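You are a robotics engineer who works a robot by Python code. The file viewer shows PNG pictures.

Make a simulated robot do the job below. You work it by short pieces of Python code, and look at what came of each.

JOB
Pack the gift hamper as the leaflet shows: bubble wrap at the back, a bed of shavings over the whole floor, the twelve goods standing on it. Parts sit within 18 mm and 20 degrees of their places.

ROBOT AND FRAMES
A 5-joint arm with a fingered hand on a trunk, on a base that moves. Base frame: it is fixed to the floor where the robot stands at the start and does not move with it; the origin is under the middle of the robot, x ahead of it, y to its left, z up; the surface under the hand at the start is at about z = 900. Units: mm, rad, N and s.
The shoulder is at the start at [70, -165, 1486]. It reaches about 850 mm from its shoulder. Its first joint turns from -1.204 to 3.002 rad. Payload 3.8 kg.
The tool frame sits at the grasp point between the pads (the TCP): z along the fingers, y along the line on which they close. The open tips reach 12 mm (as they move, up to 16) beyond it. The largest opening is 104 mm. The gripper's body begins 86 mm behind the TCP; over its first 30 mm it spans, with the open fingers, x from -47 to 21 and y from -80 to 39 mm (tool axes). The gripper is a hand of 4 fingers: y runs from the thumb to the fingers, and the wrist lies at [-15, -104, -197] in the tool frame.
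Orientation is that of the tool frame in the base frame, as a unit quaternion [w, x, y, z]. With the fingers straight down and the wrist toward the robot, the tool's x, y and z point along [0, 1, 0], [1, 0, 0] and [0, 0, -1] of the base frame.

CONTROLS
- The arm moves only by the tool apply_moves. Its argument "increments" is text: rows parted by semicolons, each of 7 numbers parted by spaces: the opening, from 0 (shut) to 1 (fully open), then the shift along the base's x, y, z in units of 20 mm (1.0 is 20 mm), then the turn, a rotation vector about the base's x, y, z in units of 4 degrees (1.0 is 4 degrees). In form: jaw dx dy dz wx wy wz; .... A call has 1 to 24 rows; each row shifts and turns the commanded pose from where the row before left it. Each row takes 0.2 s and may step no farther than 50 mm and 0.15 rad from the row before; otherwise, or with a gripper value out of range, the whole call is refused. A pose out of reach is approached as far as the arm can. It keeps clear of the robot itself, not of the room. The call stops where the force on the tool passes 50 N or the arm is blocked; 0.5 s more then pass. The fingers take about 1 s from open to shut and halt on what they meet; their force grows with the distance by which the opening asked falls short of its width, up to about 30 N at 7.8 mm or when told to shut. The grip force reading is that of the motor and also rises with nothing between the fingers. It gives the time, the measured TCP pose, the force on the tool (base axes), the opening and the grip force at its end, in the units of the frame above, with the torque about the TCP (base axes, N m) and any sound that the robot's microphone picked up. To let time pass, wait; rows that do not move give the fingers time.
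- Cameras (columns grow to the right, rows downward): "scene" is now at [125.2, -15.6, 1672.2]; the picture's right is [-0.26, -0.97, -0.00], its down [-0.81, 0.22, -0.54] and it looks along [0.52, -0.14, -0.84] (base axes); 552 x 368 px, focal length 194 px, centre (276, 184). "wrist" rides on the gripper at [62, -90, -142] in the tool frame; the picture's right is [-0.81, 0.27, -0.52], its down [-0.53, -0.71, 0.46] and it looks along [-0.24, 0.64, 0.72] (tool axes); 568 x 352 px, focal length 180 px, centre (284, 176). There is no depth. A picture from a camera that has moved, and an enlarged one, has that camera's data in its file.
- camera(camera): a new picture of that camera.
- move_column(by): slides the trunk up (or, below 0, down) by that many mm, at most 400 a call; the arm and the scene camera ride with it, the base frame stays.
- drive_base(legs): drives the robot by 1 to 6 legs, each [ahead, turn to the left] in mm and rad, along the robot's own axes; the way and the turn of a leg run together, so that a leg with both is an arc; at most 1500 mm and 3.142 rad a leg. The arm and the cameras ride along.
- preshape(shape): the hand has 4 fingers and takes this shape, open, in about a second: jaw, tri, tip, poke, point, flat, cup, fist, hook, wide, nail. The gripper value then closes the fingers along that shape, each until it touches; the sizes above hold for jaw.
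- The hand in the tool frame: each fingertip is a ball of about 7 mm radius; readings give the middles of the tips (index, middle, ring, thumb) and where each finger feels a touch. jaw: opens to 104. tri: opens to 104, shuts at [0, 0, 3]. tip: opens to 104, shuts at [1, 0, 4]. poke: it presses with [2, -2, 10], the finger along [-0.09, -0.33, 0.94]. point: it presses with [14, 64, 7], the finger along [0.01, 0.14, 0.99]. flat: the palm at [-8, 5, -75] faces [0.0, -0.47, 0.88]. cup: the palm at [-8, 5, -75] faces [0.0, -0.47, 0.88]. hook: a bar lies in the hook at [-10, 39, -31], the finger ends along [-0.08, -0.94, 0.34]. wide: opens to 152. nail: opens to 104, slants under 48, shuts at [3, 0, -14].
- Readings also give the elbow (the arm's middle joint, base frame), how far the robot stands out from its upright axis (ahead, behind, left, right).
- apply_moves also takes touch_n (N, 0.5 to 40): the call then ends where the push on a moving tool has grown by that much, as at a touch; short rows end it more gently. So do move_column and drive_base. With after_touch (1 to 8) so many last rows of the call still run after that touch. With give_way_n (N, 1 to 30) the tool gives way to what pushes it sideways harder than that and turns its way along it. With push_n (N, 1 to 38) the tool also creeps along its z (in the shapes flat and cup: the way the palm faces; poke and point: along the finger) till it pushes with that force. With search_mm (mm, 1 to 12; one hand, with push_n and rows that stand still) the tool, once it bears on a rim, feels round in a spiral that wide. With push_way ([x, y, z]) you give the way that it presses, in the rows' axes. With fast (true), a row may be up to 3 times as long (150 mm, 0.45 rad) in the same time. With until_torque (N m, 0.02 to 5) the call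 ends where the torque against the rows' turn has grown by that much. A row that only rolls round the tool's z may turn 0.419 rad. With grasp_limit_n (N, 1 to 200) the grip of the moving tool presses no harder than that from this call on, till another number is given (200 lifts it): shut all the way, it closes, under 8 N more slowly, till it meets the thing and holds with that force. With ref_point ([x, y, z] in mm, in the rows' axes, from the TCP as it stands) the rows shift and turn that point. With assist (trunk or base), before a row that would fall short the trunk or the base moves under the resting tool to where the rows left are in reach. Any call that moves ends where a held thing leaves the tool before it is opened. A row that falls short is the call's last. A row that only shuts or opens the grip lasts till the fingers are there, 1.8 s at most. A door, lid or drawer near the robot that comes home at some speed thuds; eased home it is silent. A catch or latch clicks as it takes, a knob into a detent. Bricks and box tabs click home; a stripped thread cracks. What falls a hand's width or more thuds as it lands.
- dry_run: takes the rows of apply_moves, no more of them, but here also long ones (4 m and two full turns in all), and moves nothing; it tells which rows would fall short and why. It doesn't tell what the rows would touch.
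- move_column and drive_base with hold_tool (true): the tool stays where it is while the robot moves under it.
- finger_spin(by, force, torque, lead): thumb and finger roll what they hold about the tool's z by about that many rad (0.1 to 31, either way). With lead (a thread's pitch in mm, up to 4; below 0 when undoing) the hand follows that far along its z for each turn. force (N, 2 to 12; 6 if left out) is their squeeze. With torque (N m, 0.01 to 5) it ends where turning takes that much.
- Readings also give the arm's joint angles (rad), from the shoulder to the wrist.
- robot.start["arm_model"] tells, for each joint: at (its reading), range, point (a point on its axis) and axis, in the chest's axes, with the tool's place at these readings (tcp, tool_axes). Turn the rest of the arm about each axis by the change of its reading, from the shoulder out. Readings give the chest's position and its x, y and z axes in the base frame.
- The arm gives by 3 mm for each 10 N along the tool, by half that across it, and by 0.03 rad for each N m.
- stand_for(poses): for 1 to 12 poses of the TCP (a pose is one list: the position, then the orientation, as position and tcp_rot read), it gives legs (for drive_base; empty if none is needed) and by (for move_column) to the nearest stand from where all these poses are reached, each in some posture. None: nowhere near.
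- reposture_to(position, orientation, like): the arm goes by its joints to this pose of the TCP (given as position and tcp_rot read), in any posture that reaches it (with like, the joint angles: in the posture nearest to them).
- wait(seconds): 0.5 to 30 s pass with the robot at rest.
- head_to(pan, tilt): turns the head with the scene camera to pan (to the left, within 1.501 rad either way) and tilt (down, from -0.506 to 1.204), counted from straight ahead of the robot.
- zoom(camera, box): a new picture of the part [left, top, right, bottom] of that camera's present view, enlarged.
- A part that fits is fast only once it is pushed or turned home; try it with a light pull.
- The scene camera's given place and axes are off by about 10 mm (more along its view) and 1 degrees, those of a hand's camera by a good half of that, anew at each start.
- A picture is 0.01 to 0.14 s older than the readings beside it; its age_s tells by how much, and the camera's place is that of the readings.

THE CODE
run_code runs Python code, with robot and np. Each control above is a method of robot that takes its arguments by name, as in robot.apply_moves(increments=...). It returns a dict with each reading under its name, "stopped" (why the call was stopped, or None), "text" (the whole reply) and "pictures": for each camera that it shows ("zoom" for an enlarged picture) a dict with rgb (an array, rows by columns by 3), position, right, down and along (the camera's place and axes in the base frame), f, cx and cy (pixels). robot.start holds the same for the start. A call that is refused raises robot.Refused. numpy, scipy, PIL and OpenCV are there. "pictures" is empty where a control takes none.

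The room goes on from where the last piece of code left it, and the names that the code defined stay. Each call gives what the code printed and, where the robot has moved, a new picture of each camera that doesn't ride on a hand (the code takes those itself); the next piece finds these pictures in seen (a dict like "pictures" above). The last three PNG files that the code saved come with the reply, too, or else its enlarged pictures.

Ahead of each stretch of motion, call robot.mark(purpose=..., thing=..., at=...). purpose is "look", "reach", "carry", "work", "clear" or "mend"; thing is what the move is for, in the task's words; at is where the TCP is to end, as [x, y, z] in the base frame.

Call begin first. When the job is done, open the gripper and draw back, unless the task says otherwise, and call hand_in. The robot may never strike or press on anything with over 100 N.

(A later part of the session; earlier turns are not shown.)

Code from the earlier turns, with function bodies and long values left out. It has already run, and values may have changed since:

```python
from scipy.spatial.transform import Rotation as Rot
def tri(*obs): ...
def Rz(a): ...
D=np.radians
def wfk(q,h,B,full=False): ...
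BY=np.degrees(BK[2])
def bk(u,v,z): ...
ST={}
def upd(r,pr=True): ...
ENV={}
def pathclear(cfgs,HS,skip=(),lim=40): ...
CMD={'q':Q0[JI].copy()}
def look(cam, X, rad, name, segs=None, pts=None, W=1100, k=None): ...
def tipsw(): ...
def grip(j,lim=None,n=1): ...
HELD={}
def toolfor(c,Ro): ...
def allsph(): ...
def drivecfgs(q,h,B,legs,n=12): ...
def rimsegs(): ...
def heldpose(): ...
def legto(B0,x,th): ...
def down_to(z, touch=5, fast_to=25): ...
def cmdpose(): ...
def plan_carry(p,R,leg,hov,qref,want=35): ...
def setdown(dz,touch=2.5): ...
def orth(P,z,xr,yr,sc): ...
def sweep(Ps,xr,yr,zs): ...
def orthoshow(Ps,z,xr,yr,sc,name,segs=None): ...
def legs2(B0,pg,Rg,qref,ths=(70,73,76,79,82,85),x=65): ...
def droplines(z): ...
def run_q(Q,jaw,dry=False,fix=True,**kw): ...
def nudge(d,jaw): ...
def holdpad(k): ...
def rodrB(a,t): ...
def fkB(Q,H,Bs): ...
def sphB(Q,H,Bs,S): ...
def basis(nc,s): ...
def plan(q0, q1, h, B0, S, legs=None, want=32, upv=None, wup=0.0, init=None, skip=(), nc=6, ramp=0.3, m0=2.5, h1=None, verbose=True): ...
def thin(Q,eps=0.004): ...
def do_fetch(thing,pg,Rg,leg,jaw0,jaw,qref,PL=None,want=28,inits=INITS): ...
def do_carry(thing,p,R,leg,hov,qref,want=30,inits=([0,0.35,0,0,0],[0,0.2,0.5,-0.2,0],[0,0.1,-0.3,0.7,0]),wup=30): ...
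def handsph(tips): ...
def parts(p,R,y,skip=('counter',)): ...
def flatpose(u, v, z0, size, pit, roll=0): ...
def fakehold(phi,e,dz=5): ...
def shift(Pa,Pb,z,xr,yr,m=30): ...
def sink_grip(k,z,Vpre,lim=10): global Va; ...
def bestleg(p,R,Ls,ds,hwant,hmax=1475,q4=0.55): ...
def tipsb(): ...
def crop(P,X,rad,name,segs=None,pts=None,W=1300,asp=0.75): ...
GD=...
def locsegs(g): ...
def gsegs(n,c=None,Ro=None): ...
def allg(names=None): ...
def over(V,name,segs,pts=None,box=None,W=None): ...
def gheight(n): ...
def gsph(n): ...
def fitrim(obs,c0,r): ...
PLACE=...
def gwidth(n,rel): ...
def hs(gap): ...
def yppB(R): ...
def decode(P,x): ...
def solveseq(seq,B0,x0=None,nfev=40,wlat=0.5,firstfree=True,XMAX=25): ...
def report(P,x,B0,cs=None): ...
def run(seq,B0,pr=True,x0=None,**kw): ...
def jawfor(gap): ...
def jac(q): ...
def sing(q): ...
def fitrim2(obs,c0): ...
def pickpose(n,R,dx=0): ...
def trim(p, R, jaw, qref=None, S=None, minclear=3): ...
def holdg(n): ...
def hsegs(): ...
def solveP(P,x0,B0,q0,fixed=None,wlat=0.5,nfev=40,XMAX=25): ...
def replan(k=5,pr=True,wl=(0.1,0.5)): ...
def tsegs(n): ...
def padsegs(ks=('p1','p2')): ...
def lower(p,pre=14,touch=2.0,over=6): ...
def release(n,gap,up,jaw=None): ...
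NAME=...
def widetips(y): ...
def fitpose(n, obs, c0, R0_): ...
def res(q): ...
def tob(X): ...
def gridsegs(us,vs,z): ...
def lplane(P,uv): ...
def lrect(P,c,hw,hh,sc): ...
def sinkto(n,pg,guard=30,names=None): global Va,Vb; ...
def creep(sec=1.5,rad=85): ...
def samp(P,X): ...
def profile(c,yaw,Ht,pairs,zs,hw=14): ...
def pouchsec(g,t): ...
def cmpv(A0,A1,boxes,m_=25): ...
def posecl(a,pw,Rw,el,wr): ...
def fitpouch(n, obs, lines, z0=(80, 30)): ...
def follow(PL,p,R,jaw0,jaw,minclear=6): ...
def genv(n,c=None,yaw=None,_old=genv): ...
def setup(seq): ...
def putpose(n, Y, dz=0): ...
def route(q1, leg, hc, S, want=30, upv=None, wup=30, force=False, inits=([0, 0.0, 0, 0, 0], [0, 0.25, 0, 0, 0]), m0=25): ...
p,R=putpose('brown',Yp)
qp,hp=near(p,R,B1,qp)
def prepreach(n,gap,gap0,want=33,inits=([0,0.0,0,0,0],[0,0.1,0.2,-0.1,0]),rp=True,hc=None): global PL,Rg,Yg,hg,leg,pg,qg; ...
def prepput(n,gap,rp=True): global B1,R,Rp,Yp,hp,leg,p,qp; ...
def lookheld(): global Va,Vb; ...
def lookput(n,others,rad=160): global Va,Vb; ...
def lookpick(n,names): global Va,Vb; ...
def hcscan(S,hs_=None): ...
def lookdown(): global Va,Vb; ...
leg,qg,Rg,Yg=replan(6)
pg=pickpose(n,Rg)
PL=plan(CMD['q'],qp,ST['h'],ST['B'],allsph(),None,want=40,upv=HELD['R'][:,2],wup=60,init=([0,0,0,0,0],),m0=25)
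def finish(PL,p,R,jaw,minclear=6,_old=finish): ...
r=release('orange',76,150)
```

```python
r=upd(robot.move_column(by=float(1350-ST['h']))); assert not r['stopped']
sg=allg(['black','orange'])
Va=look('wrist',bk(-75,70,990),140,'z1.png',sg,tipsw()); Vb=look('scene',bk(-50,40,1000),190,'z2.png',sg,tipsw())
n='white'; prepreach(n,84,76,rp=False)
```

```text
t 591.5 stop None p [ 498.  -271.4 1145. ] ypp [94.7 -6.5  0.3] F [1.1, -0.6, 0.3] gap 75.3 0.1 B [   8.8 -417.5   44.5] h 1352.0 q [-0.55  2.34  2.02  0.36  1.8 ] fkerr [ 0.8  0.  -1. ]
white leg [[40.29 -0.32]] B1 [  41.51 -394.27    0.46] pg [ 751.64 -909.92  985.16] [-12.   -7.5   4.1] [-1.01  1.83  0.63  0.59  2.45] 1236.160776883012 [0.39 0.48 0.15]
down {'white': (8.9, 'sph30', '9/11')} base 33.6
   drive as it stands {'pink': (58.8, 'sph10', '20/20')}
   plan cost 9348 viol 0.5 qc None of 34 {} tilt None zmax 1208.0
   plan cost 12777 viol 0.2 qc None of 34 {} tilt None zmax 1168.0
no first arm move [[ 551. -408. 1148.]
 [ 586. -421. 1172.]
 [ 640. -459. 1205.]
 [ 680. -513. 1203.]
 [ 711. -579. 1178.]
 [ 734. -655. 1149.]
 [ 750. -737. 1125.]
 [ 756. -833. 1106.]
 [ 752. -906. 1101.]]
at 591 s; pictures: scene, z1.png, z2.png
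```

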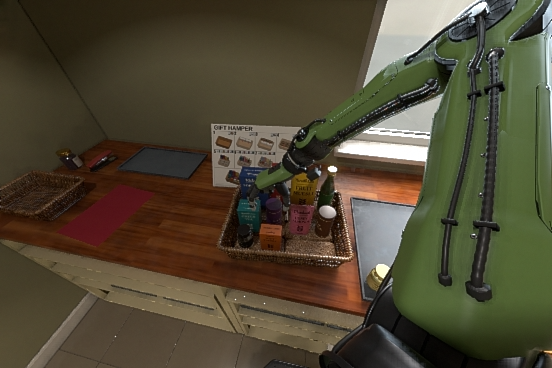

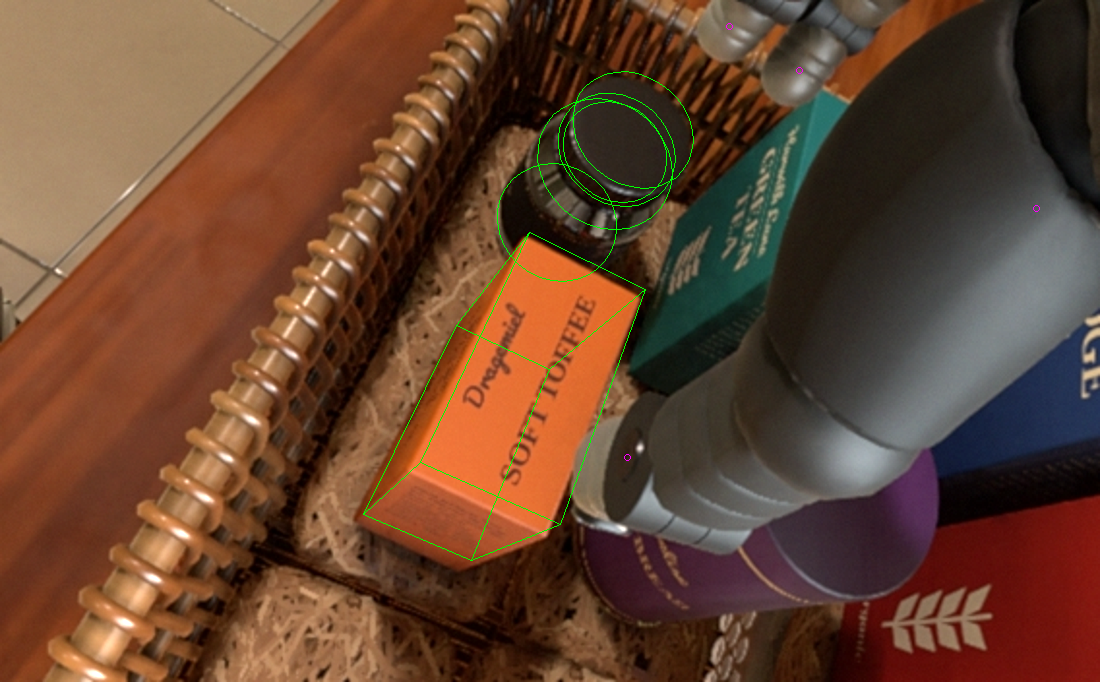

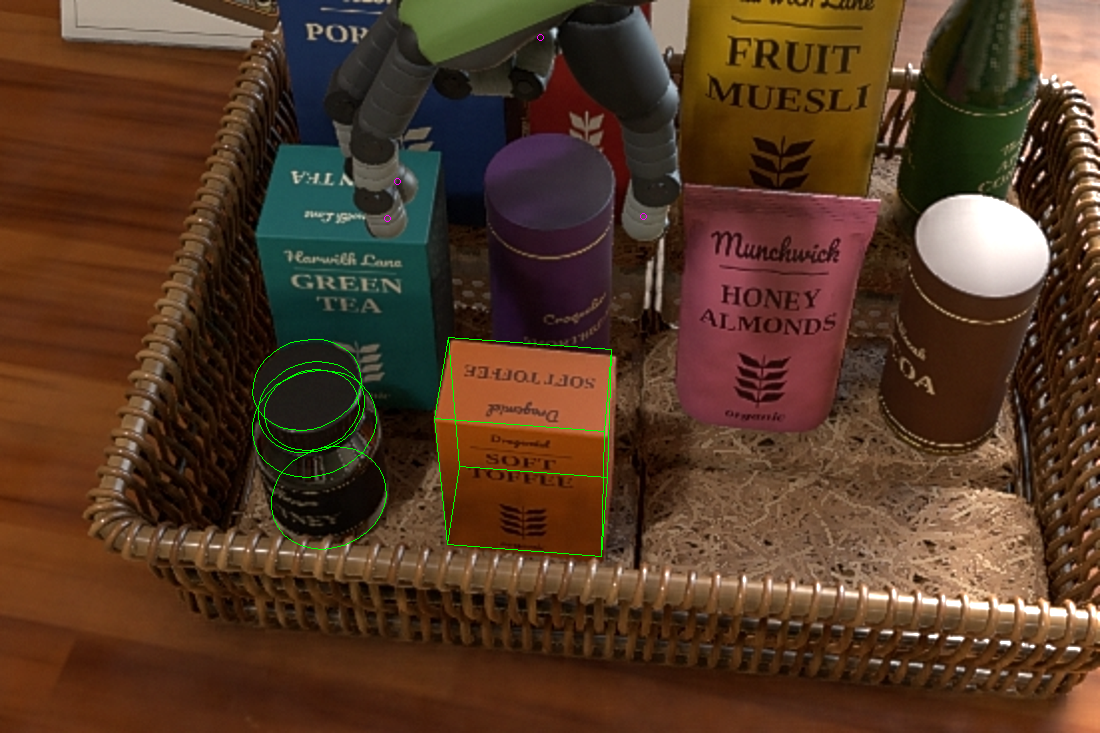

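```python
cc=np.array(GD['orange']['c'])+(Rz(D(BY))@[-1.5,-1.5,0])[:2]; GD['orange']['c']=list(cc); ENV['orange']=genv('orange')
PLACE['white']=(-82,-55,932.0); PLACE['yjar']=(-83,-142,932.0)
prepreach(n,84,84,want=40)
assert PL['viol']<2
robot.mark(purpose='reach',thing=NAME[n],at=pg.round().tolist())
h2=follow(PL,pg,Rg,jawfor(76),jawfor(84),minclear=20)
lookpick(n,['white'])
```

```text
white leg [[40.83 -0.32]] B1 [  42.01 -394.05    0.45] pg [ 751.65 -909.95  985.16] [-12.   -7.9   3.8] [-1.01  1.84  0.62  0.61  2.46] 1231.1643992724821 [0.4  0.47 0.14]
down {'white': (8.9, 'sph30', '10/11')} base 33.1
   drive as it stands {'pink': (58.6, 'sph10', '20/20')}
   plan cost 9805 viol 0.5 qc None of 34 {} tilt None zmax 1213.0
   plan cost 10264 viol 0.5 qc None of 34 {} tilt None zmax 1148.0
no first arm move [[ 552. -411. 1148.]
 [ 582. -420. 1175.]
 [ 640. -454. 1210.]
 [ 692. -508. 1209.]
 [ 728. -574. 1183.]
 [ 751. -650. 1154.]
 [ 763. -734. 1130.]
 [ 762. -831. 1112.]
 [ 752. -906. 1106.]]
t 593.0 stop None p [ 549.4 -408.4 1146.2] ypp [76.3 -6.4  0.2] F [-0.4, -0.8, -0.3] gap 75.3 0.1 B [  40.4 -394.3   26.2] h 1351.5 q [-0.55  2.34  2.02  0.36  1.8 ] fkerr [-0.5  0.2 -0.2]
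   q2 [-1.01  1.84  0.61  0.62  2.46] h 1229.1475464722353
   arm path 20 {}
t 598.0 stop None p [ 752.2 -909.8 1107.6] ypp [-11.7  -7.9   3.8] F [-0.6, -0.3, -0.8] gap 82.7 0.0 B [  41.6 -393.4   26.3] h 1351.6 q [-1.01  1.84  0.61  0.62  2.46] fkerr [-0.2 -0.3  0.1]
   > joints allow a turn about the tool's z of: [0.0, 0.0]
   off [  0.5   0.1 122.4] turn [-0.   0.   0.3]
at 598 s; pictures: scene, z1.png, z2.png
```

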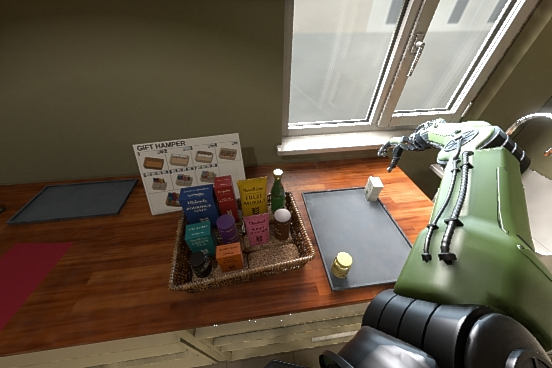

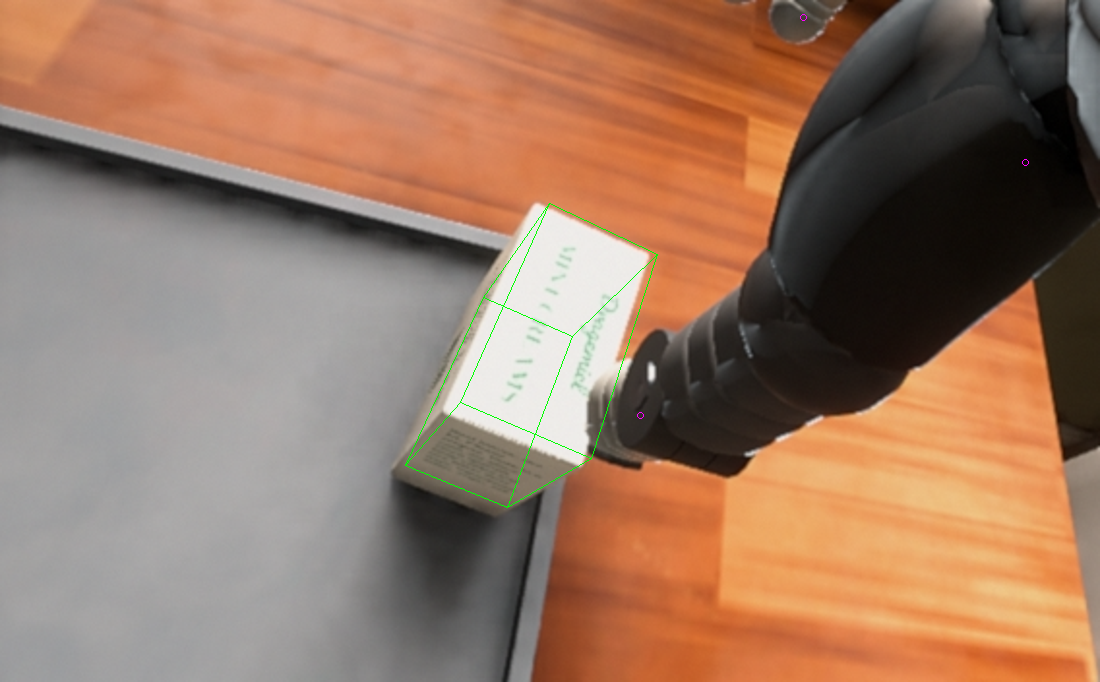

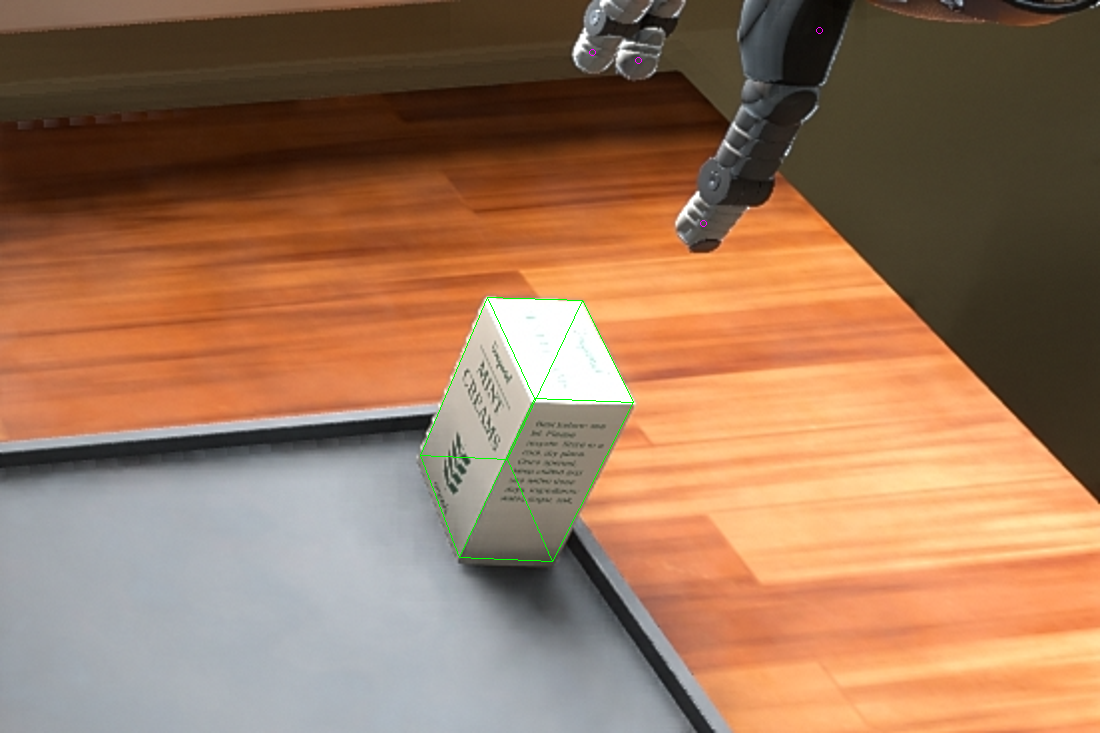

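```python
C_w=[]
for nm,a,b in [('far L',(536,202),(486,297)),('far R',(650,256),(584,300)),('near L',(443,410),(534,401)),('near R',(583,465),(634,404)),('bot L',(392,472),(458,562)),('bot R',(498,517),(553,565))]:
    X,e=tri((Va,a),(Vb,b)); print(nm,X.round(1),e); C_w.append(X)
C_w=np.array(C_w); print(C_w[:4].mean(0),np.linalg.norm(C_w[0]-C_w[2]),np.linalg.norm(C_w[1]-C_w[3]),np.linalg.norm(C_w[0]-C_w[1]),np.linalg.norm(C_w[2]-C_w[3]))
d_=(C_w[0]-C_w[2]+C_w[1]-C_w[3]); print(np.degrees(np.arctan2(d_[1],d_[0])), ST['p'])
```

```text
far L [ 783.3 -892.7 1002.3] [0.7, 0.7]
far R [ 774.7 -931.2 1002.8] [0.7, 0.7]
near L [ 722.1 -880.3 1001.4] [0.7, 0.7]
near R [ 715.2 -919.6 1000.3] [0.3, 0.3]
bot L [ 722.5 -880.7  907.3] [0.5, 0.5]
bot R [ 713.8 -918.7  908.5] [0.3, 0.3]
[ 748.85 -905.95 1001.69] 62.43407969658172 60.68310069852625 39.495411731714434 39.870754328831765
-11.219623201594837 [ 752.2 -909.8 1107.6]
at 598 s; pictures: none, as the robot has not moved
```

```python
GD['white'].update(c=[750.0,-907.2],s=[39.5,61.5,93.7],yaw=-101.5); pg=pg+[0,0,0.7]
r=sinkto('white',pg,guard=28)
```

```text
t 599.6 stop None p [ 752.3 -910.1 1014. ] ypp [-12.   -7.8   3.8] F [-0.5, 0.0, 0.7] gap 82.7 0.1 B [  41.8 -393.4   26.3] h 1259.4 q [-1.01  1.84  0.61  0.61  2.46] fkerr [-0.4 -0.3 -0.4]
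t 601.9 stop None p [ 753.3 -911.5  985.2] ypp [-11.9  -7.9   3.8] F [-0.1, -0.6, 0.4] gap 82.7 0.1 B [  42.  -395.4   26.3] h 1230.2 q [-1.01  1.84  0.61  0.62  2.46] fkerr [ 0.7  0.7 -1. ]
   off [ 1.6 -1.6 -0.7]
at 602 s; pictures: scene, z1.png, z2.png
```

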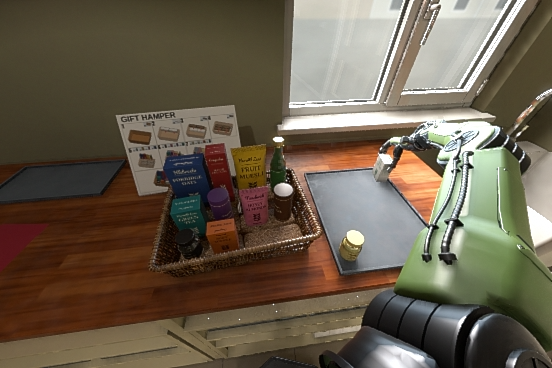

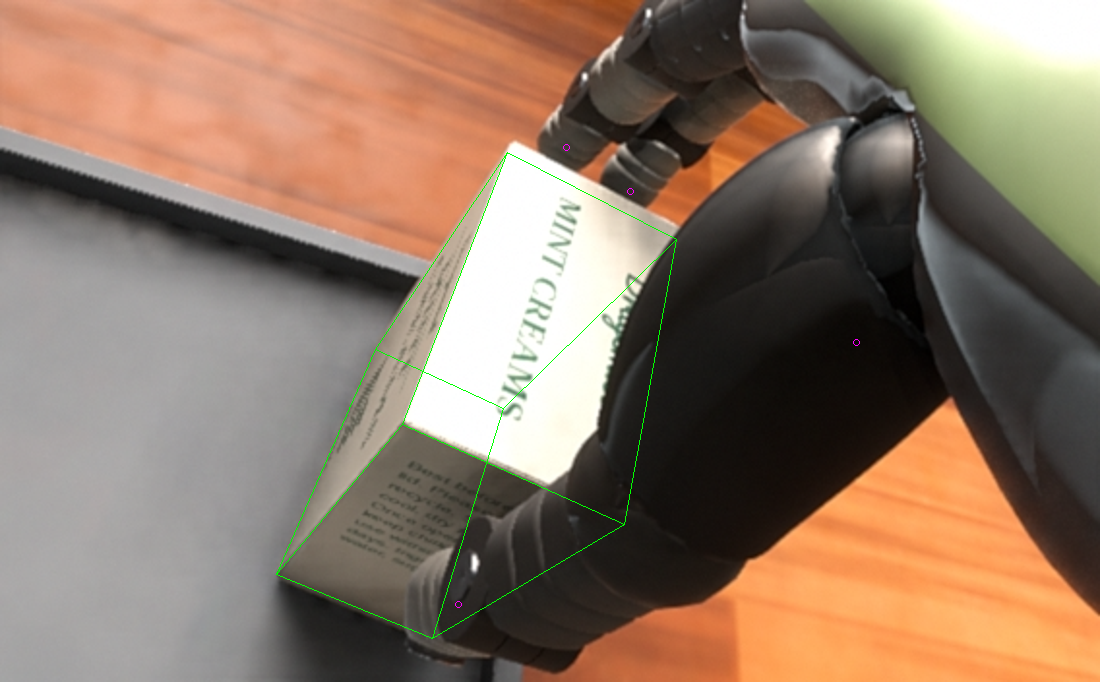

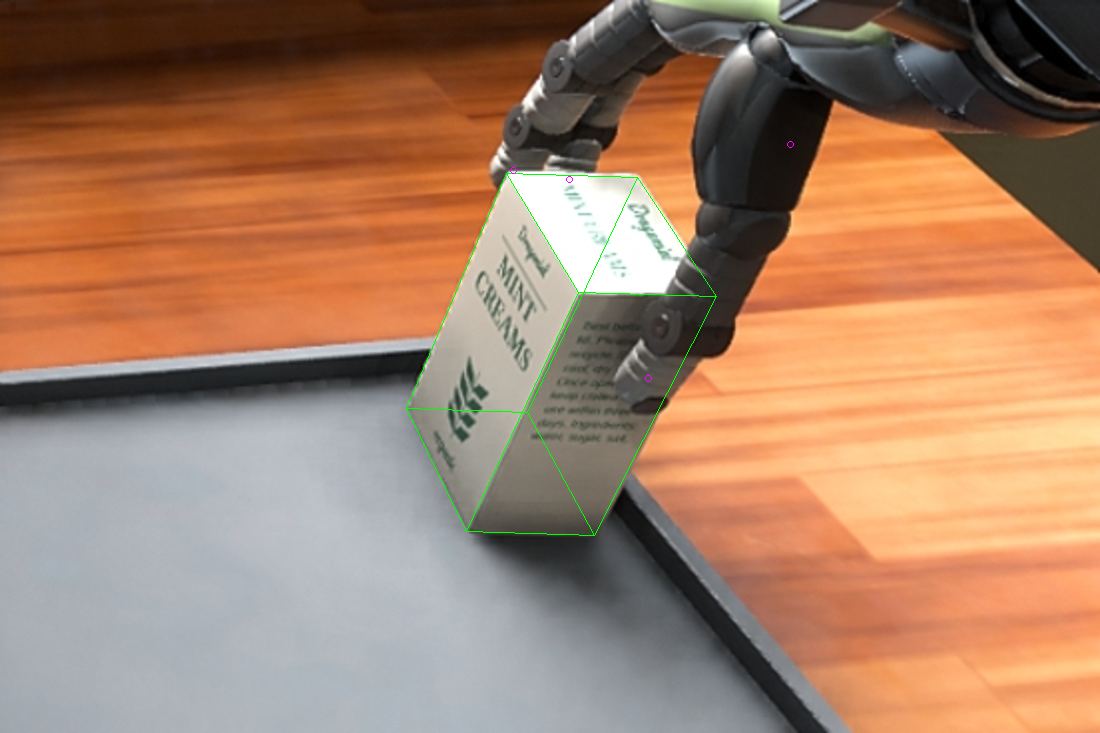

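```python
GD['white'].update(c=[751.2,-907.5],s=[39.5,63.5,93.7],yaw=-101.5)
r=grip(0,18,6); holdg('white'); lookheld(); prepput('white',70)
```

```text
t 604.1 stop None p [ 752.2 -909.6  985.9] ypp [-11.9  -8.    3.7] F [-0.7, 0.0, 0.4] gap 56.3 18.2 B [  41.9 -395.4   26.3] h 1230.2 q [-1.01  1.84  0.61  0.62  2.46] fkerr [-0.5  1.4  0.3]
   > mean force: [-0.09, 0.06, 0.19]
   > touch: [[8.4, 28.9, 4.1], [-9.2, 29.8, 3.1], -, [0.0, -34.9, 3.8]]
   > joints allow a turn about the tool's z of: [0.0, 0.0]
   tips [[8.7, 33.5, 3.9], [-8.0, 33.8, 4.0], [-24.8, -7.0, -62.7], [0.5, -38.4, 2.8]]
white  put  ypp   95   -8    4 B   -66  -477   48 h 1296 L -135 lat    0 q [-0.75  2.07  1.67  0.57  1.55] orange 13 6 own 10 4.6
yjar   pick ypp   84   -1    1 B  -128  -531   35 h 1361 L  -83 lat    0 q [-0.91  1.91  1.66  0.44  1.22] basket 15 25 own 20 0.8
yjar   put  ypp   73   -1    1 B  -134  -537   58 h 1416 L   -8 lat    0 q [-0.9   1.72  1.51  0.23  1.52] white 3 7 own 20 1.2
[[-135.86604285607152, 0.3746538990019724]]
[ 507.   -373.36 1012.4 ] [94.2 -8.   3.7] [-0.75  2.07  1.67  0.57  1.56] 1293.470721725714 [0.48 0.67 0.29]
down held {'orange': (9.4, 'sph14', '14/14'), 'pink': (18.4, 'sph26', '14/14'), 'basket': (25.7, 'sph87', '14/14'), 'f1': (0.1, 'sph87', '14/14'), 'f2': (25.0, 'sph87', '14/14'), 'm1': (21.4, 'sph72', '14/14'), 'purple': (38.9, 'sph16', '13/14'), 'floor': (22.1, 'sph87', '14/14'), 'm2': (33.9, 'sph92', '14/14'), 'counter': (32.1, 'sph87', '14/14')}
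up open {'pink': (18.0, 'sph26', '14/14'), 'orange': (5.2, 'sph14', '14/14'), 'purple': (36.4, 'sph16', '13/14')}
lift {'counter': (6.0, 'sph67', '0/11')}
at 604 s; pictures: scene, z1.png, z2.png
```

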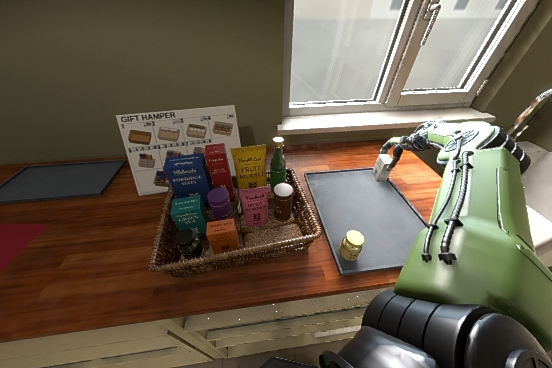

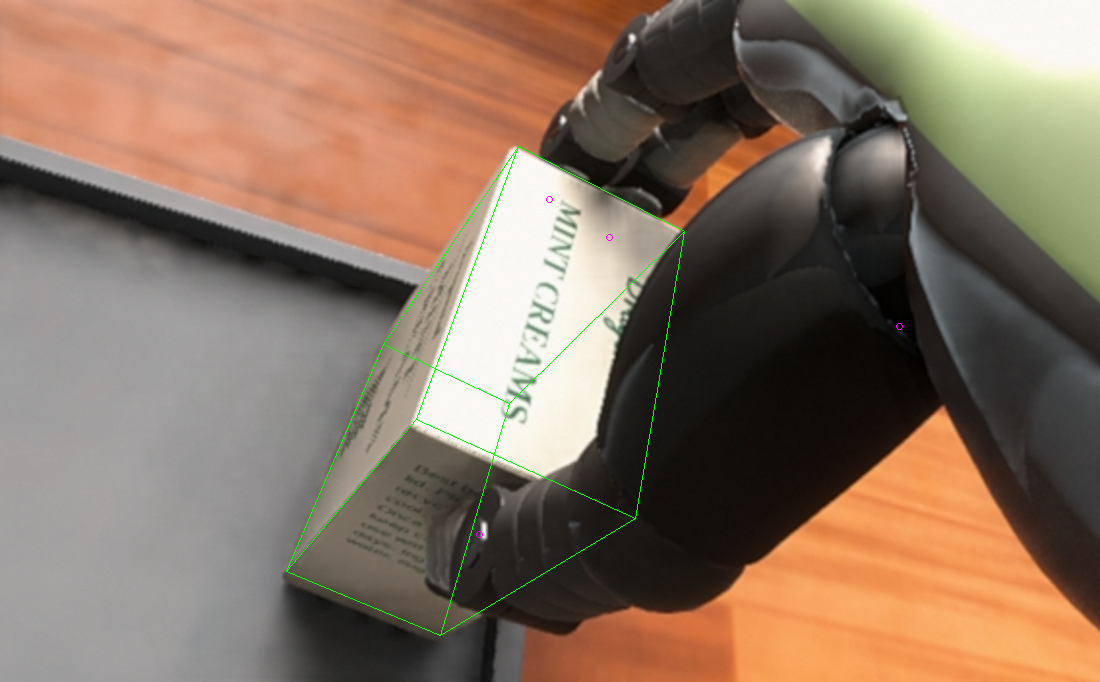

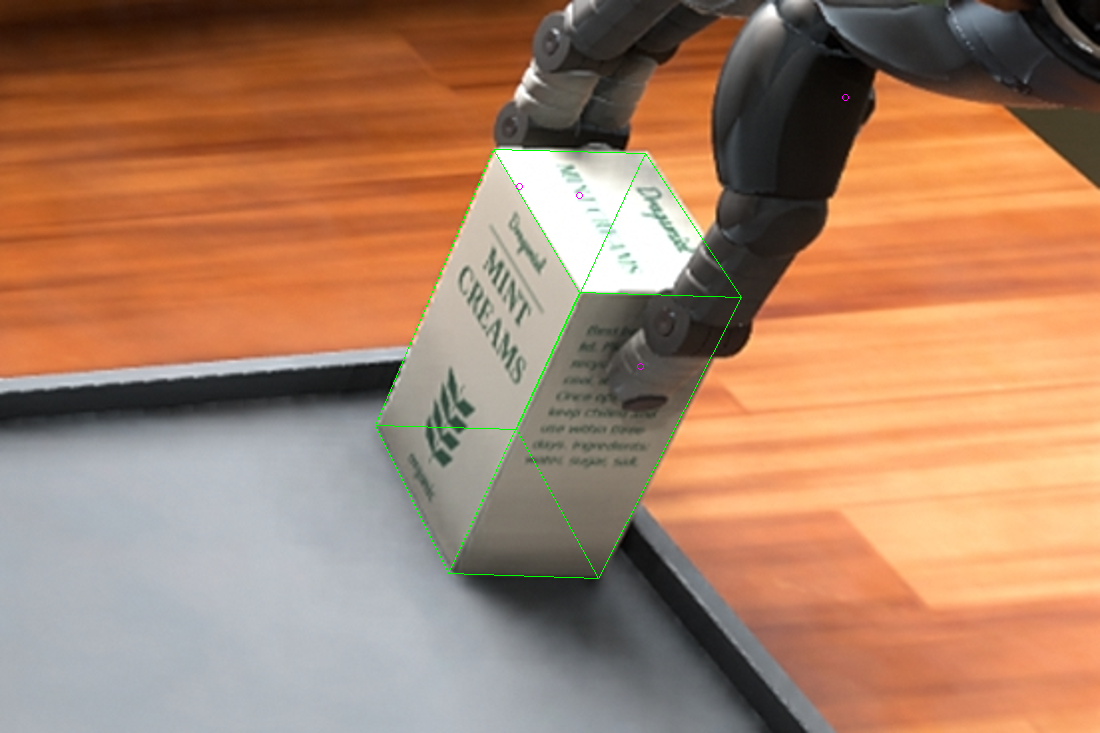

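```python
HELD['c']=HELD['c']+[0.3,-1.0,0]
TILTV={'white':2.5}
def putpose(n,Y,dz=0,_old=putpose):
    if n not in TILTV: return _old(n,Y,dz)
    u,v,z=PLACE[n]; yrel=yppB(HELD['R'].T[None])[0][0]; yo=np.degrees(Y-yrel); w=GD[n]['s'][1]/2
    yo=BY+180*np.round((yo-BY)/180); T=Rz(D(BY))@Rot.from_rotvec([D(TILTV[n]),0,0]).as_matrix()@Rz(-D(BY))
    return toolfor(bk(u,v-w,z+dz)+T@Rz(D(BY))@[0,w,0],T@Rz(D(yo)))
PLACE['white']=(-82,-54,932.0)
prepput('white',69,rp=False)
for hc in (1400,1440,1480):
    print(hc,{k:v[0] for k,v in pathclear(drivecfgs(CMD['q'],hc,ST['B'],leg,20),allsph(),lim=50).items()},{k:v[0] for k,v in pathclear(drivecfgs(qp,hc,ST['B'],leg,20),allsph(),lim=50).items()})
```

```text
[ 507.43 -374.88 1013.83] [94.5 -8.   6.2] [-0.72  2.03  1.67  0.58  1.53] 1291.135568050898 [0.48 0.67 0.29]
down held {'orange': (12.9, 'sph14', '14/14'), 'pink': (18.4, 'sph26', '14/14'), 'basket': (25.8, 'sph67', '14/14'), 'f1': (0.3, 'sph67', '14/14'), 'm1': (21.4, 'sph72', '14/14'), 'floor': (22.3, 'sph67', '14/14'), 'f2': (24.6, 'sph87', '14/14'), 'm2': (33.6, 'sph92', '14/14'), 'counter': (32.3, 'sph67', '14/14'), 'brown': (39.1, 'sph36', '14/14')}
up open {'pink': (18.1, 'sph26', '14/14'), 'orange': (8.1, 'sph13', '14/14'), 'purple': (38.4, 'sph16', '13/14'), 'brown': (39.1, 'sph36', '14/14')}
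lift {'counter': (6.0, 'sph67', '0/11')}
1400 {} {'basket': 34.1, 'bottle': 11.0, 'yellow': 37.2, 'brown': -10.3, 'pink': -5.2, 'orange': 37.0}
1440 {} {'bottle': 20.9, 'brown': 29.7, 'yellow': 41.3, 'pink': 5.8}
1480 {} {'bottle': 28.3, 'yellow': 49.5, 'pink': 45.7}
at 604 s; pictures: none, as the robot has not moved
```

```python
def plen(PL,p0):
    P_=np.vstack([p0,PL['p']]); return np.linalg.norm(np.diff(P_,axis=0),axis=1).sum()
cands=[]
for hc in (1400,1440):
    for force,ini in ((False,([0,0,0.3,0,0],)),(True,((qp-CMD['q'])*0.5+[0,-0.1,0,0.2,0],))):
        PL=route(qp,leg,hc,allsph(),upv=HELD['R'][:,2],wup=50,want=38,force=force,inits=ini)
        print(hc,force,round(plen(PL,wfk(CMD['q'],hc,ST['B'])[0])),PL['p'][::6].round().tolist()); cands.append(PL)
```

```text
drive as it stands {}
   plan cost 9046 viol 1.0 qc None of 34 {} tilt 22.07035171545009 zmax 1156.0
1400 False 670 [[785.0, -696.0, 1156.0], [730.0, -645.0, 1140.0], [631.0, -581.0, 1130.0], [546.0, -522.0, 1131.0], [521.0, -448.0, 1127.0], [509.0, -386.0, 1123.0]]
   drive as it stands {}
   plan cost 8741 viol 0.6 qc [-0.89  2.12  1.46  1.23  1.05] of 54 {} tilt 9.415388934293093 zmax 1156.0
1400 True 653 [[753.0, -911.0, 1156.0], [722.0, -809.0, 1131.0], [675.0, -708.0, 1122.0], [612.0, -613.0, 1124.0], [534.0, -523.0, 1130.0], [475.0, -447.0, 1130.0], [465.0, -407.0, 1127.0], [478.0, -393.0, 1124.0], [495.0, -382.0, 1123.0]]
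   drive as it stands {}
   plan cost 9730 viol 0.6 qc None of 34 {} tilt 24.731863241615045 zmax 1196.0
1440 False 688 [[785.0, -696.0, 1196.0], [708.0, -627.0, 1158.0], [582.0, -547.0, 1130.0], [525.0, -479.0, 1126.0], [520.0, -420.0, 1135.0], [510.0, -382.0, 1157.0]]
   drive as it stands {}
   plan cost 6810 viol 0.6 qc [-0.77  2.05  1.56  0.86  1.49] of 54 {} tilt 7.2498962705865875 zmax 1196.0
1440 True 632 [[753.0, -911.0, 1196.0], [745.0, -807.0, 1167.0], [717.0, -700.0, 1153.0], [660.0, -596.0, 1156.0], [572.0, -495.0, 1171.0], [505.0, -411.0, 1171.0], [498.0, -384.0, 1167.0], [502.0, -379.0, 1165.0], [505.0, -377.0, 1163.0]]
at 604 s; pictures: none, as the robot has not moved
```

```python
PL=cands[3]; hc=1440
robot.mark(purpose='carry',thing=NAME['white'],at=p.round().tolist())
r=upd(robot.move_column(by=float(hc-ST['h']))); assert not r['stopped']; print(r['fingertips']); lookheld()
```

```text
t 607.0 stop None p [ 752.9 -910.9 1194. ] ypp [-11.9  -8.    3.7] F [0.9, 0.7, -1.1] gap 55.8 18.0 B [  41.8 -394.4   26.3] h 1440.7 q [-1.01  1.84  0.61  0.62  2.46] fkerr [ 0.6 -0.7 -1.7]
   > touch: [[9.1, 29.1, 3.5], [-8.8, 29.9, 3.2], -, [0.6, -34.8, 2.5]]
[[8.7, 33.5, 3.9], [-8.0, 33.8, 4.0], [-25.9, -4.0, -66.2], [1.2, -38.9, 2.4]]
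at 607 s; pictures: scene, z1.png, z2.png
```

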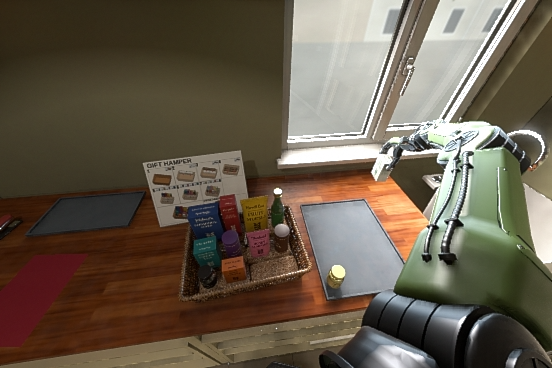

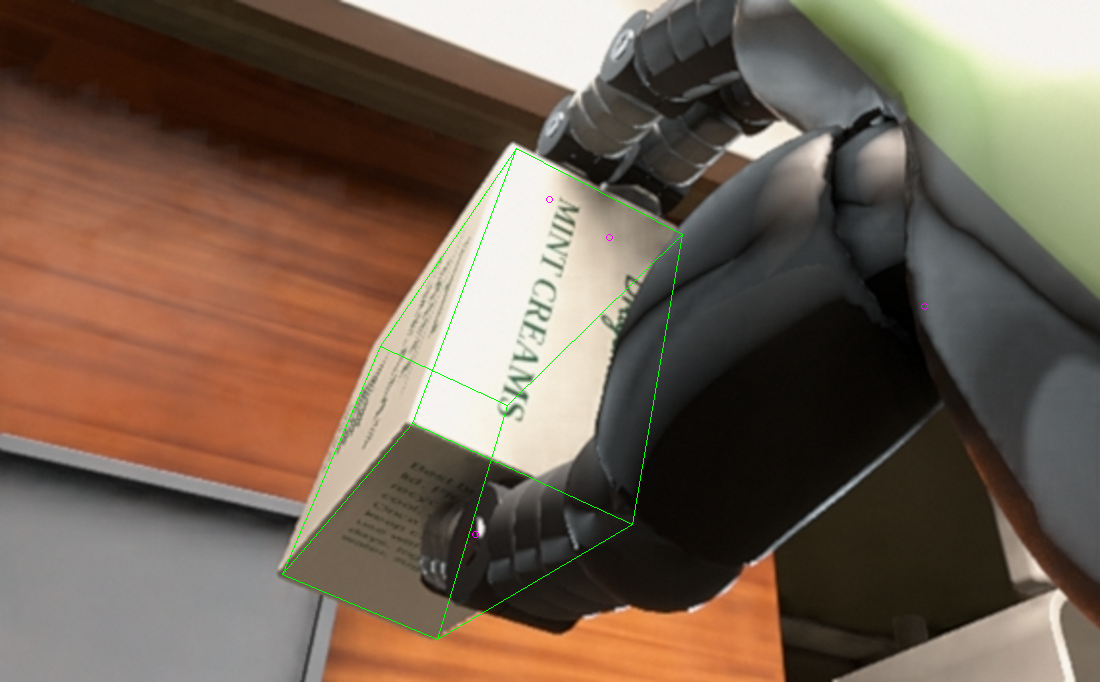

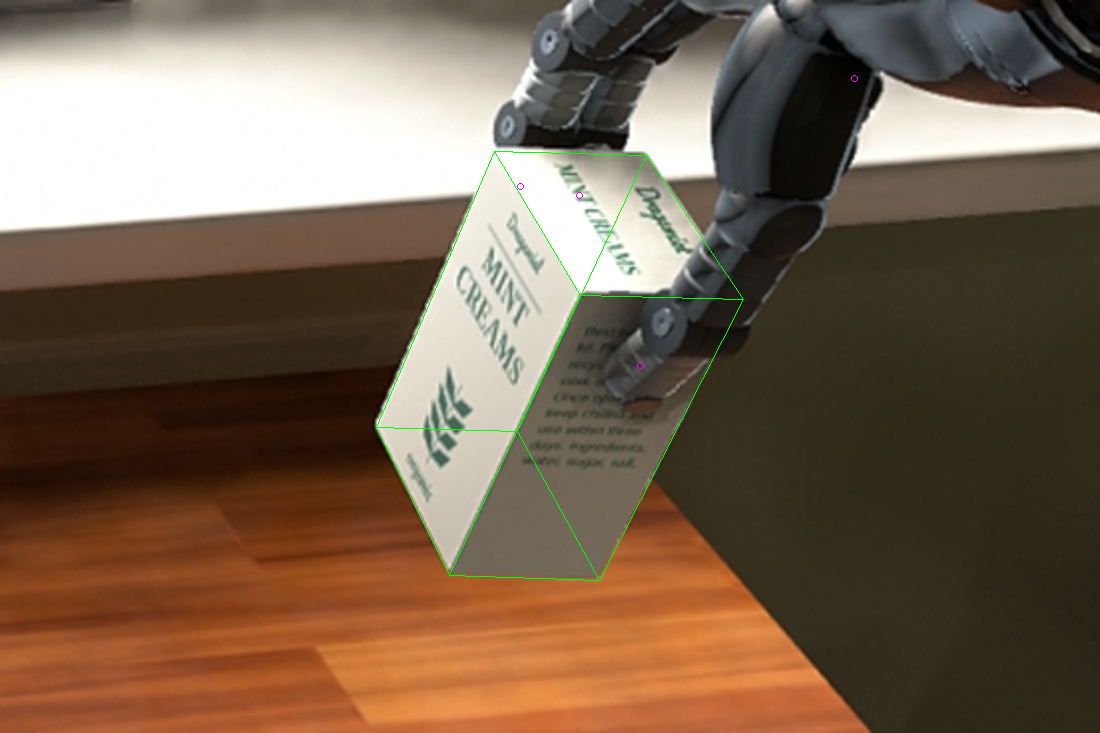

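```python
h2=follow(PL,p,R,0,0); heldpose(); print(ST['fingertips'])
print(pathclear([(CMD['q'],h,ST['B']) for h in np.linspace(ST['h'],h2,20)],allsph()))
lookput('white',['orange','brown'])
```

```text
t 611.5 stop None p [ 590.6 -525.5 1169.9] ypp [ 82.1 -15.    6. ] F [-0.7, -1.1, -1.0] gap 54.7 17.6 B [  41.6 -393.1   26.3] h 1437.5 q [-0.77  2.06  1.56  0.87  1.5 ] fkerr [ 0.1 -1.2 -1.1]
   > touch: [[9.3, 29.8, 4.1], [-7.9, 30.1, 3.1], -, [-0.2, -35.4, 2.8]]
   > joints allow a turn about the tool's z of: [0.0, 0.0]
t 613.1 stop None p [ 492.4 -399.2 1168.8] ypp [103.2 -14.7   5.7] F [0.3, -0.2, -0.7] gap 54.7 18.1 B [ -67.1 -476.4   47.6] h 1439.7 q [-0.77  2.06  1.56  0.86  1.49] fkerr [ 1.   0.2 -1.3]
   > touch: [[9.5, 28.6, 4.1], [-8.1, 30.5, 3.1], -, [0.0, -35.2, 3.1]]
   q2 [-0.72  2.03  1.67  0.59  1.54] h 1288.3900213315223
   arm path 5 {}
t 614.2 stop None p [ 508.7 -374.9 1166.3] ypp [94.3 -7.7  6. ] F [0.3, 0.6, -0.4] gap 54.7 18.0 B [ -68.6 -476.8   47.6] h 1440.1 q [-0.72  2.04  1.67  0.59  1.54] fkerr [ 0.9 -0.1  0.3]
   > touch: [[8.0, 28.8, 4.0], [-8.1, 29.7, 3.0], -, [-0.1, -35.2, 3.1]]
   > joints allow a turn about the tool's z of: [0.0, 0.0]
   off [  1.3  -0.  152.5] turn [-0.1 -0.3 -0.2]
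   held at u,v,z [ -80.4  -54.4 1085.8] yaw,pitch,roll [-0.2 -0.3  2.4] lowest 1084.6
[[8.7, 33.5, 3.9], [-8.0, 33.8, 4.0], [-25.9, -4.0, -66.2], [0.6, -39.0, 3.7]]
{'orange': (12.9, 'sph14', '19/19'), 'pink': (19.4, 'sph26', '19/19'), 'basket': (24.3, 'sph67', '19/19'), 'f1': (0.3, 'sph67', '19/19'), 'f2': (24.7, 'sph92', '19/19'), 'm1': (22.9, 'sph72', '19/19'), 'floor': (22.3, 'sph67', '19/19'), 'm2': (34.8, 'sph92', '19/19'), 'counter': (32.3, 'sph67', '19/19')}
at 614 s; pictures: scene, z1.png, z2.png
```

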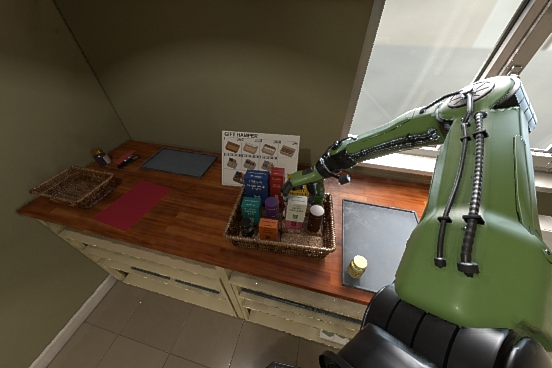

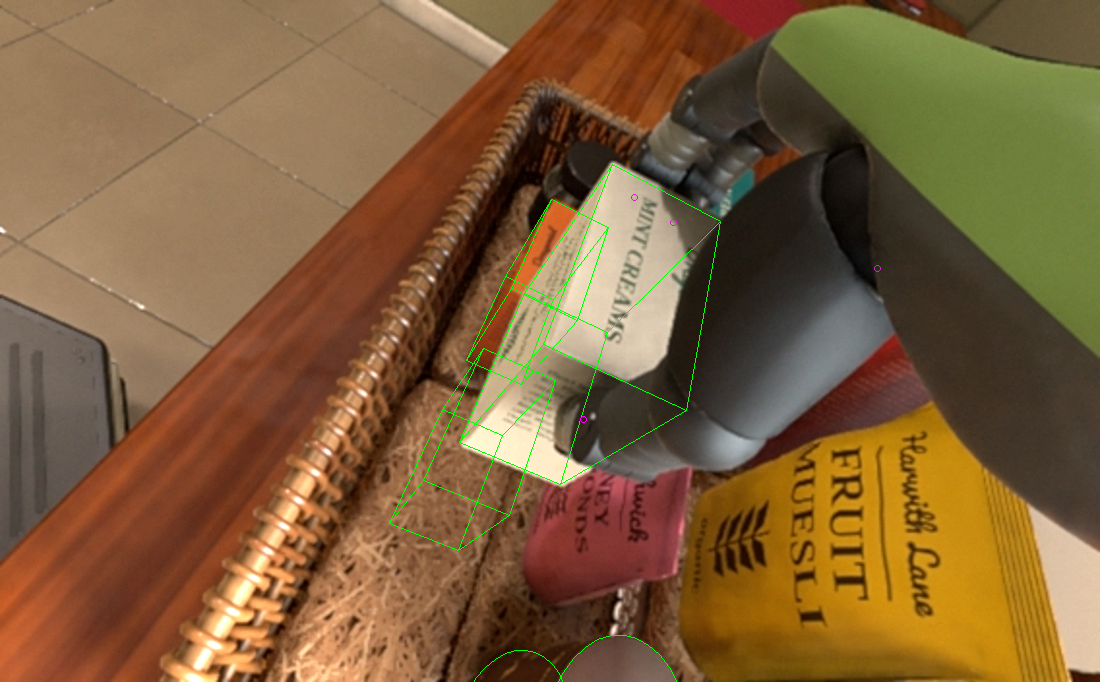

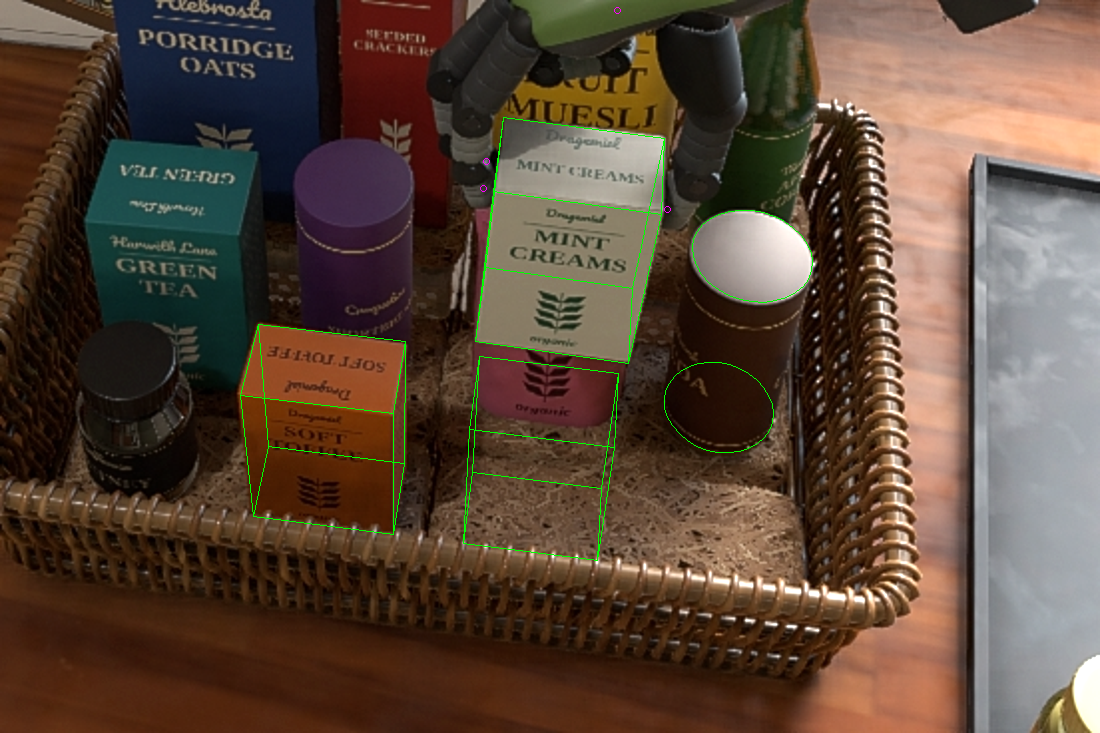

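```python
r=lower(p,pre=16,touch=2.0,over=6); print(r['fingertips']); lookdown()
print(pathclear([(CMD['q'],h,ST['B']) for h in np.linspace(ST['h'],ST['h']+150,20)],hs(69)))
```

```text
t 616.4 stop None p [ 506.9 -374.8 1030.3] ypp [94.4 -7.6  6. ] F [0.0, 0.1, -1.5] gap 55.3 17.7 B [ -69.6 -475.8   47.6] h 1304.5 q [-0.72  2.04  1.67  0.59  1.54] fkerr [ 0.5 -1.3 -0.5]
   > touch: [[9.2, 29.1, 4.0], [-9.4, 28.7, 5.0], -, [0.4, -34.8, 3.2]]
t 618.2 stop the force on the tool changed by as much as was asked; the commanded pose is now the measured one p [ 508.6 -374.9 1011.8] ypp [94.4 -7.6  5.9] F [0.9, -0.1, -0.6] gap 55.3 18.2 B [ -68.  -476.2   47.6] h 1285.5 q [-0.72  2.04  1.67  0.59  1.54] fkerr [ 0.5 -1.2 -0.3]
   > touch: [[9.4, 29.6, 3.9], [-9.6, 29.2, 4.9], -, [-1.6, -34.7, 2.7]]
   > stopped: the force on the tool changed by as much as was asked; the commanded pose is now the measured one
   held at u,v,z [-80.3 -54.5 931.3] yaw,pitch,roll [-0.1 -0.4  2.2] lowest 930.1
[[9.0, 33.1, 3.6], [-9.0, 33.8, 4.0], [-25.9, -4.0, -66.2], [-1.0, -40.3, 2.6]]
{'pink': (17.3, 'sph26', '0/19'), 'brown': (39.1, 'sph36', '0/19'), 'purple': (37.2, 'sph16', '0/19'), 'orange': (6.8, 'sph13', '0/19')}
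at 618 s; pictures: scene, z1.png, z2.png
```

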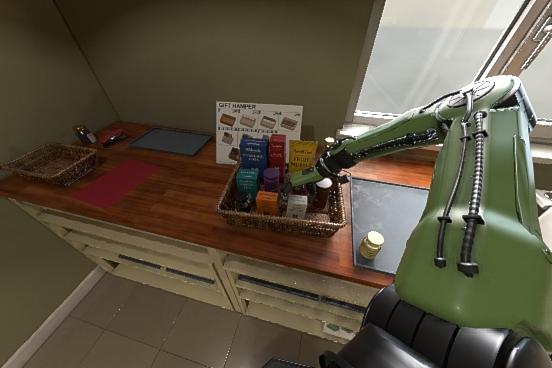

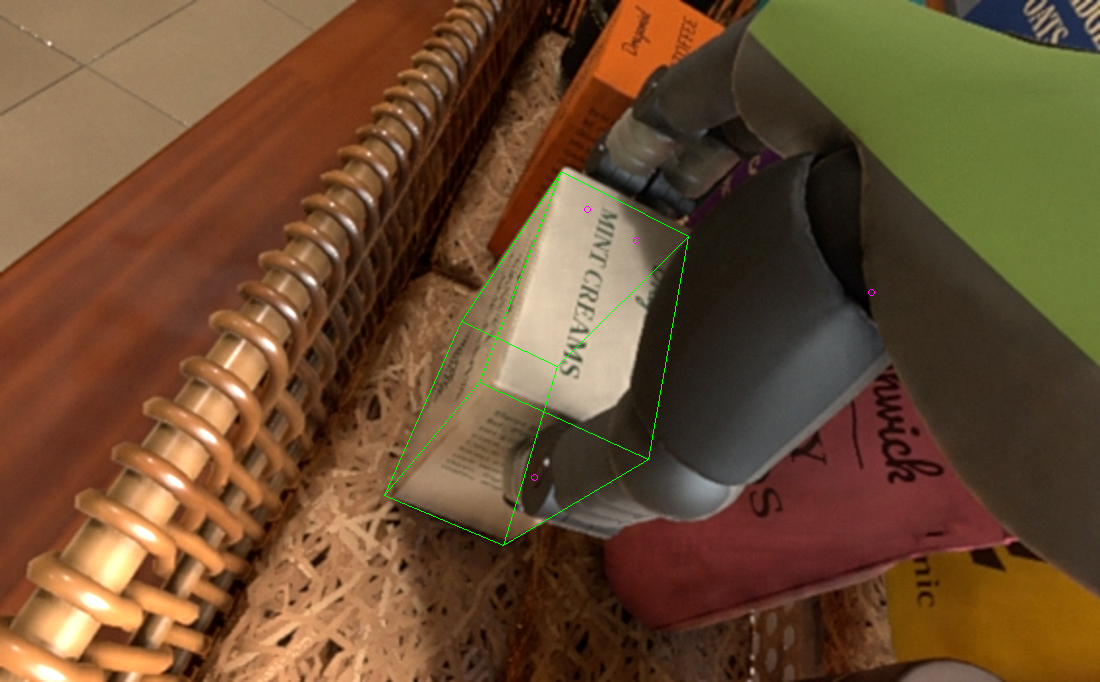

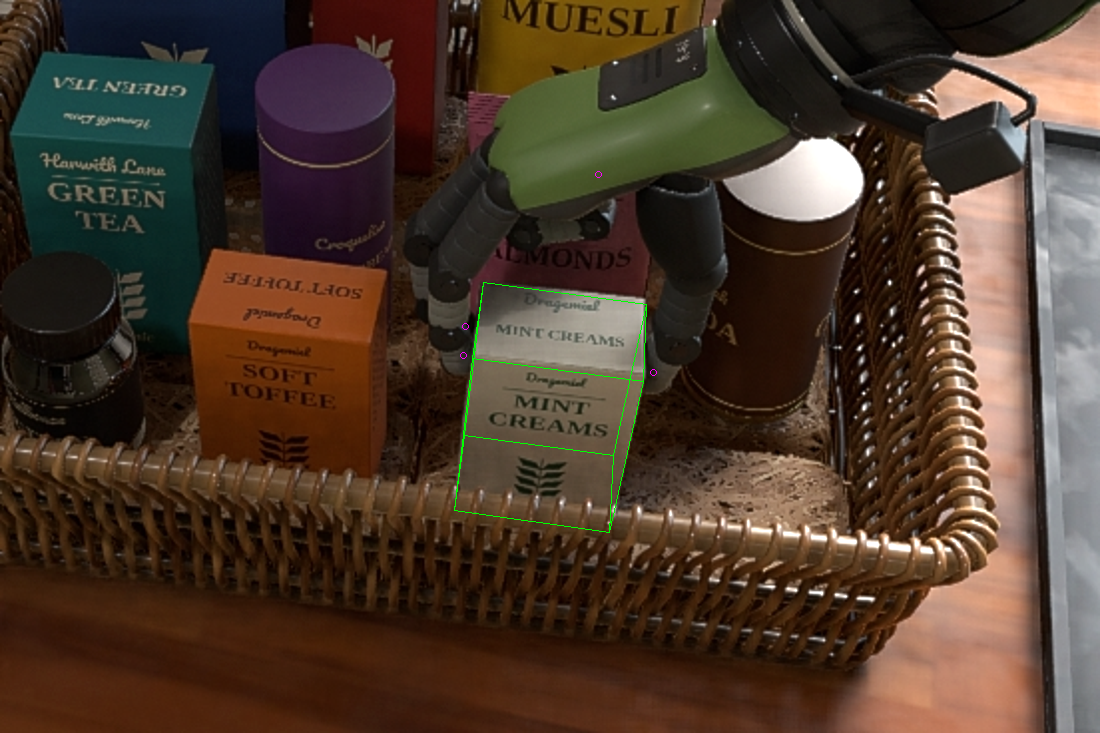

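```python
r=release('white',68,130); assert not r['stopped']
leg,qg,Rg,Yg=replan(2); print(leg); hcscan(hs(68),list(np.arange(1460,1360,-20)))
Va=look('wrist',ST['p']+ST['R']@[0,0,20],120,'z1.png',gsegs('white'),tipsw())
```

```text
t 619.2 stop None p [ 508.1 -374.9 1011.9] ypp [94.4 -7.6  6. ] F [-0.6, 1.3, 1.5] gap 67.6 0.1 B [ -68.4 -477.1   47.6] h 1286.0 q [-0.72  2.04  1.67  0.59  1.54] fkerr [ 0.6  0.2 -0.1]
   > mean force: [0.12, 0.37, -0.16]
   > joints allow a turn about the tool's z of: [0.0, 0.0]
   tips [[9.7, 38.6, 3.7], [-8.0, 39.9, 3.4], [-25.9, -4.0, -66.2], [-1.4, -43.4, 2.5]]
yjar   pick ypp   85   -1    1 B  -131  -531   35 h 1361 L  -82 lat    0 q [-0.91  1.92  1.66  0.44  1.22] basket 15 25 own 20 0.8
yjar   put  ypp   73   -1    1 B  -136  -537   58 h 1416 L   -7 lat    0 q [-0.9   1.72  1.51  0.23  1.52] white 3 7 own 20 1.0
[[-82.63113512780221, -0.22620947522579893]]
1460 {}
1440 {}
1420 {}
1400 {}
1380 {}
at 619 s; pictures: scene, z1.png
```

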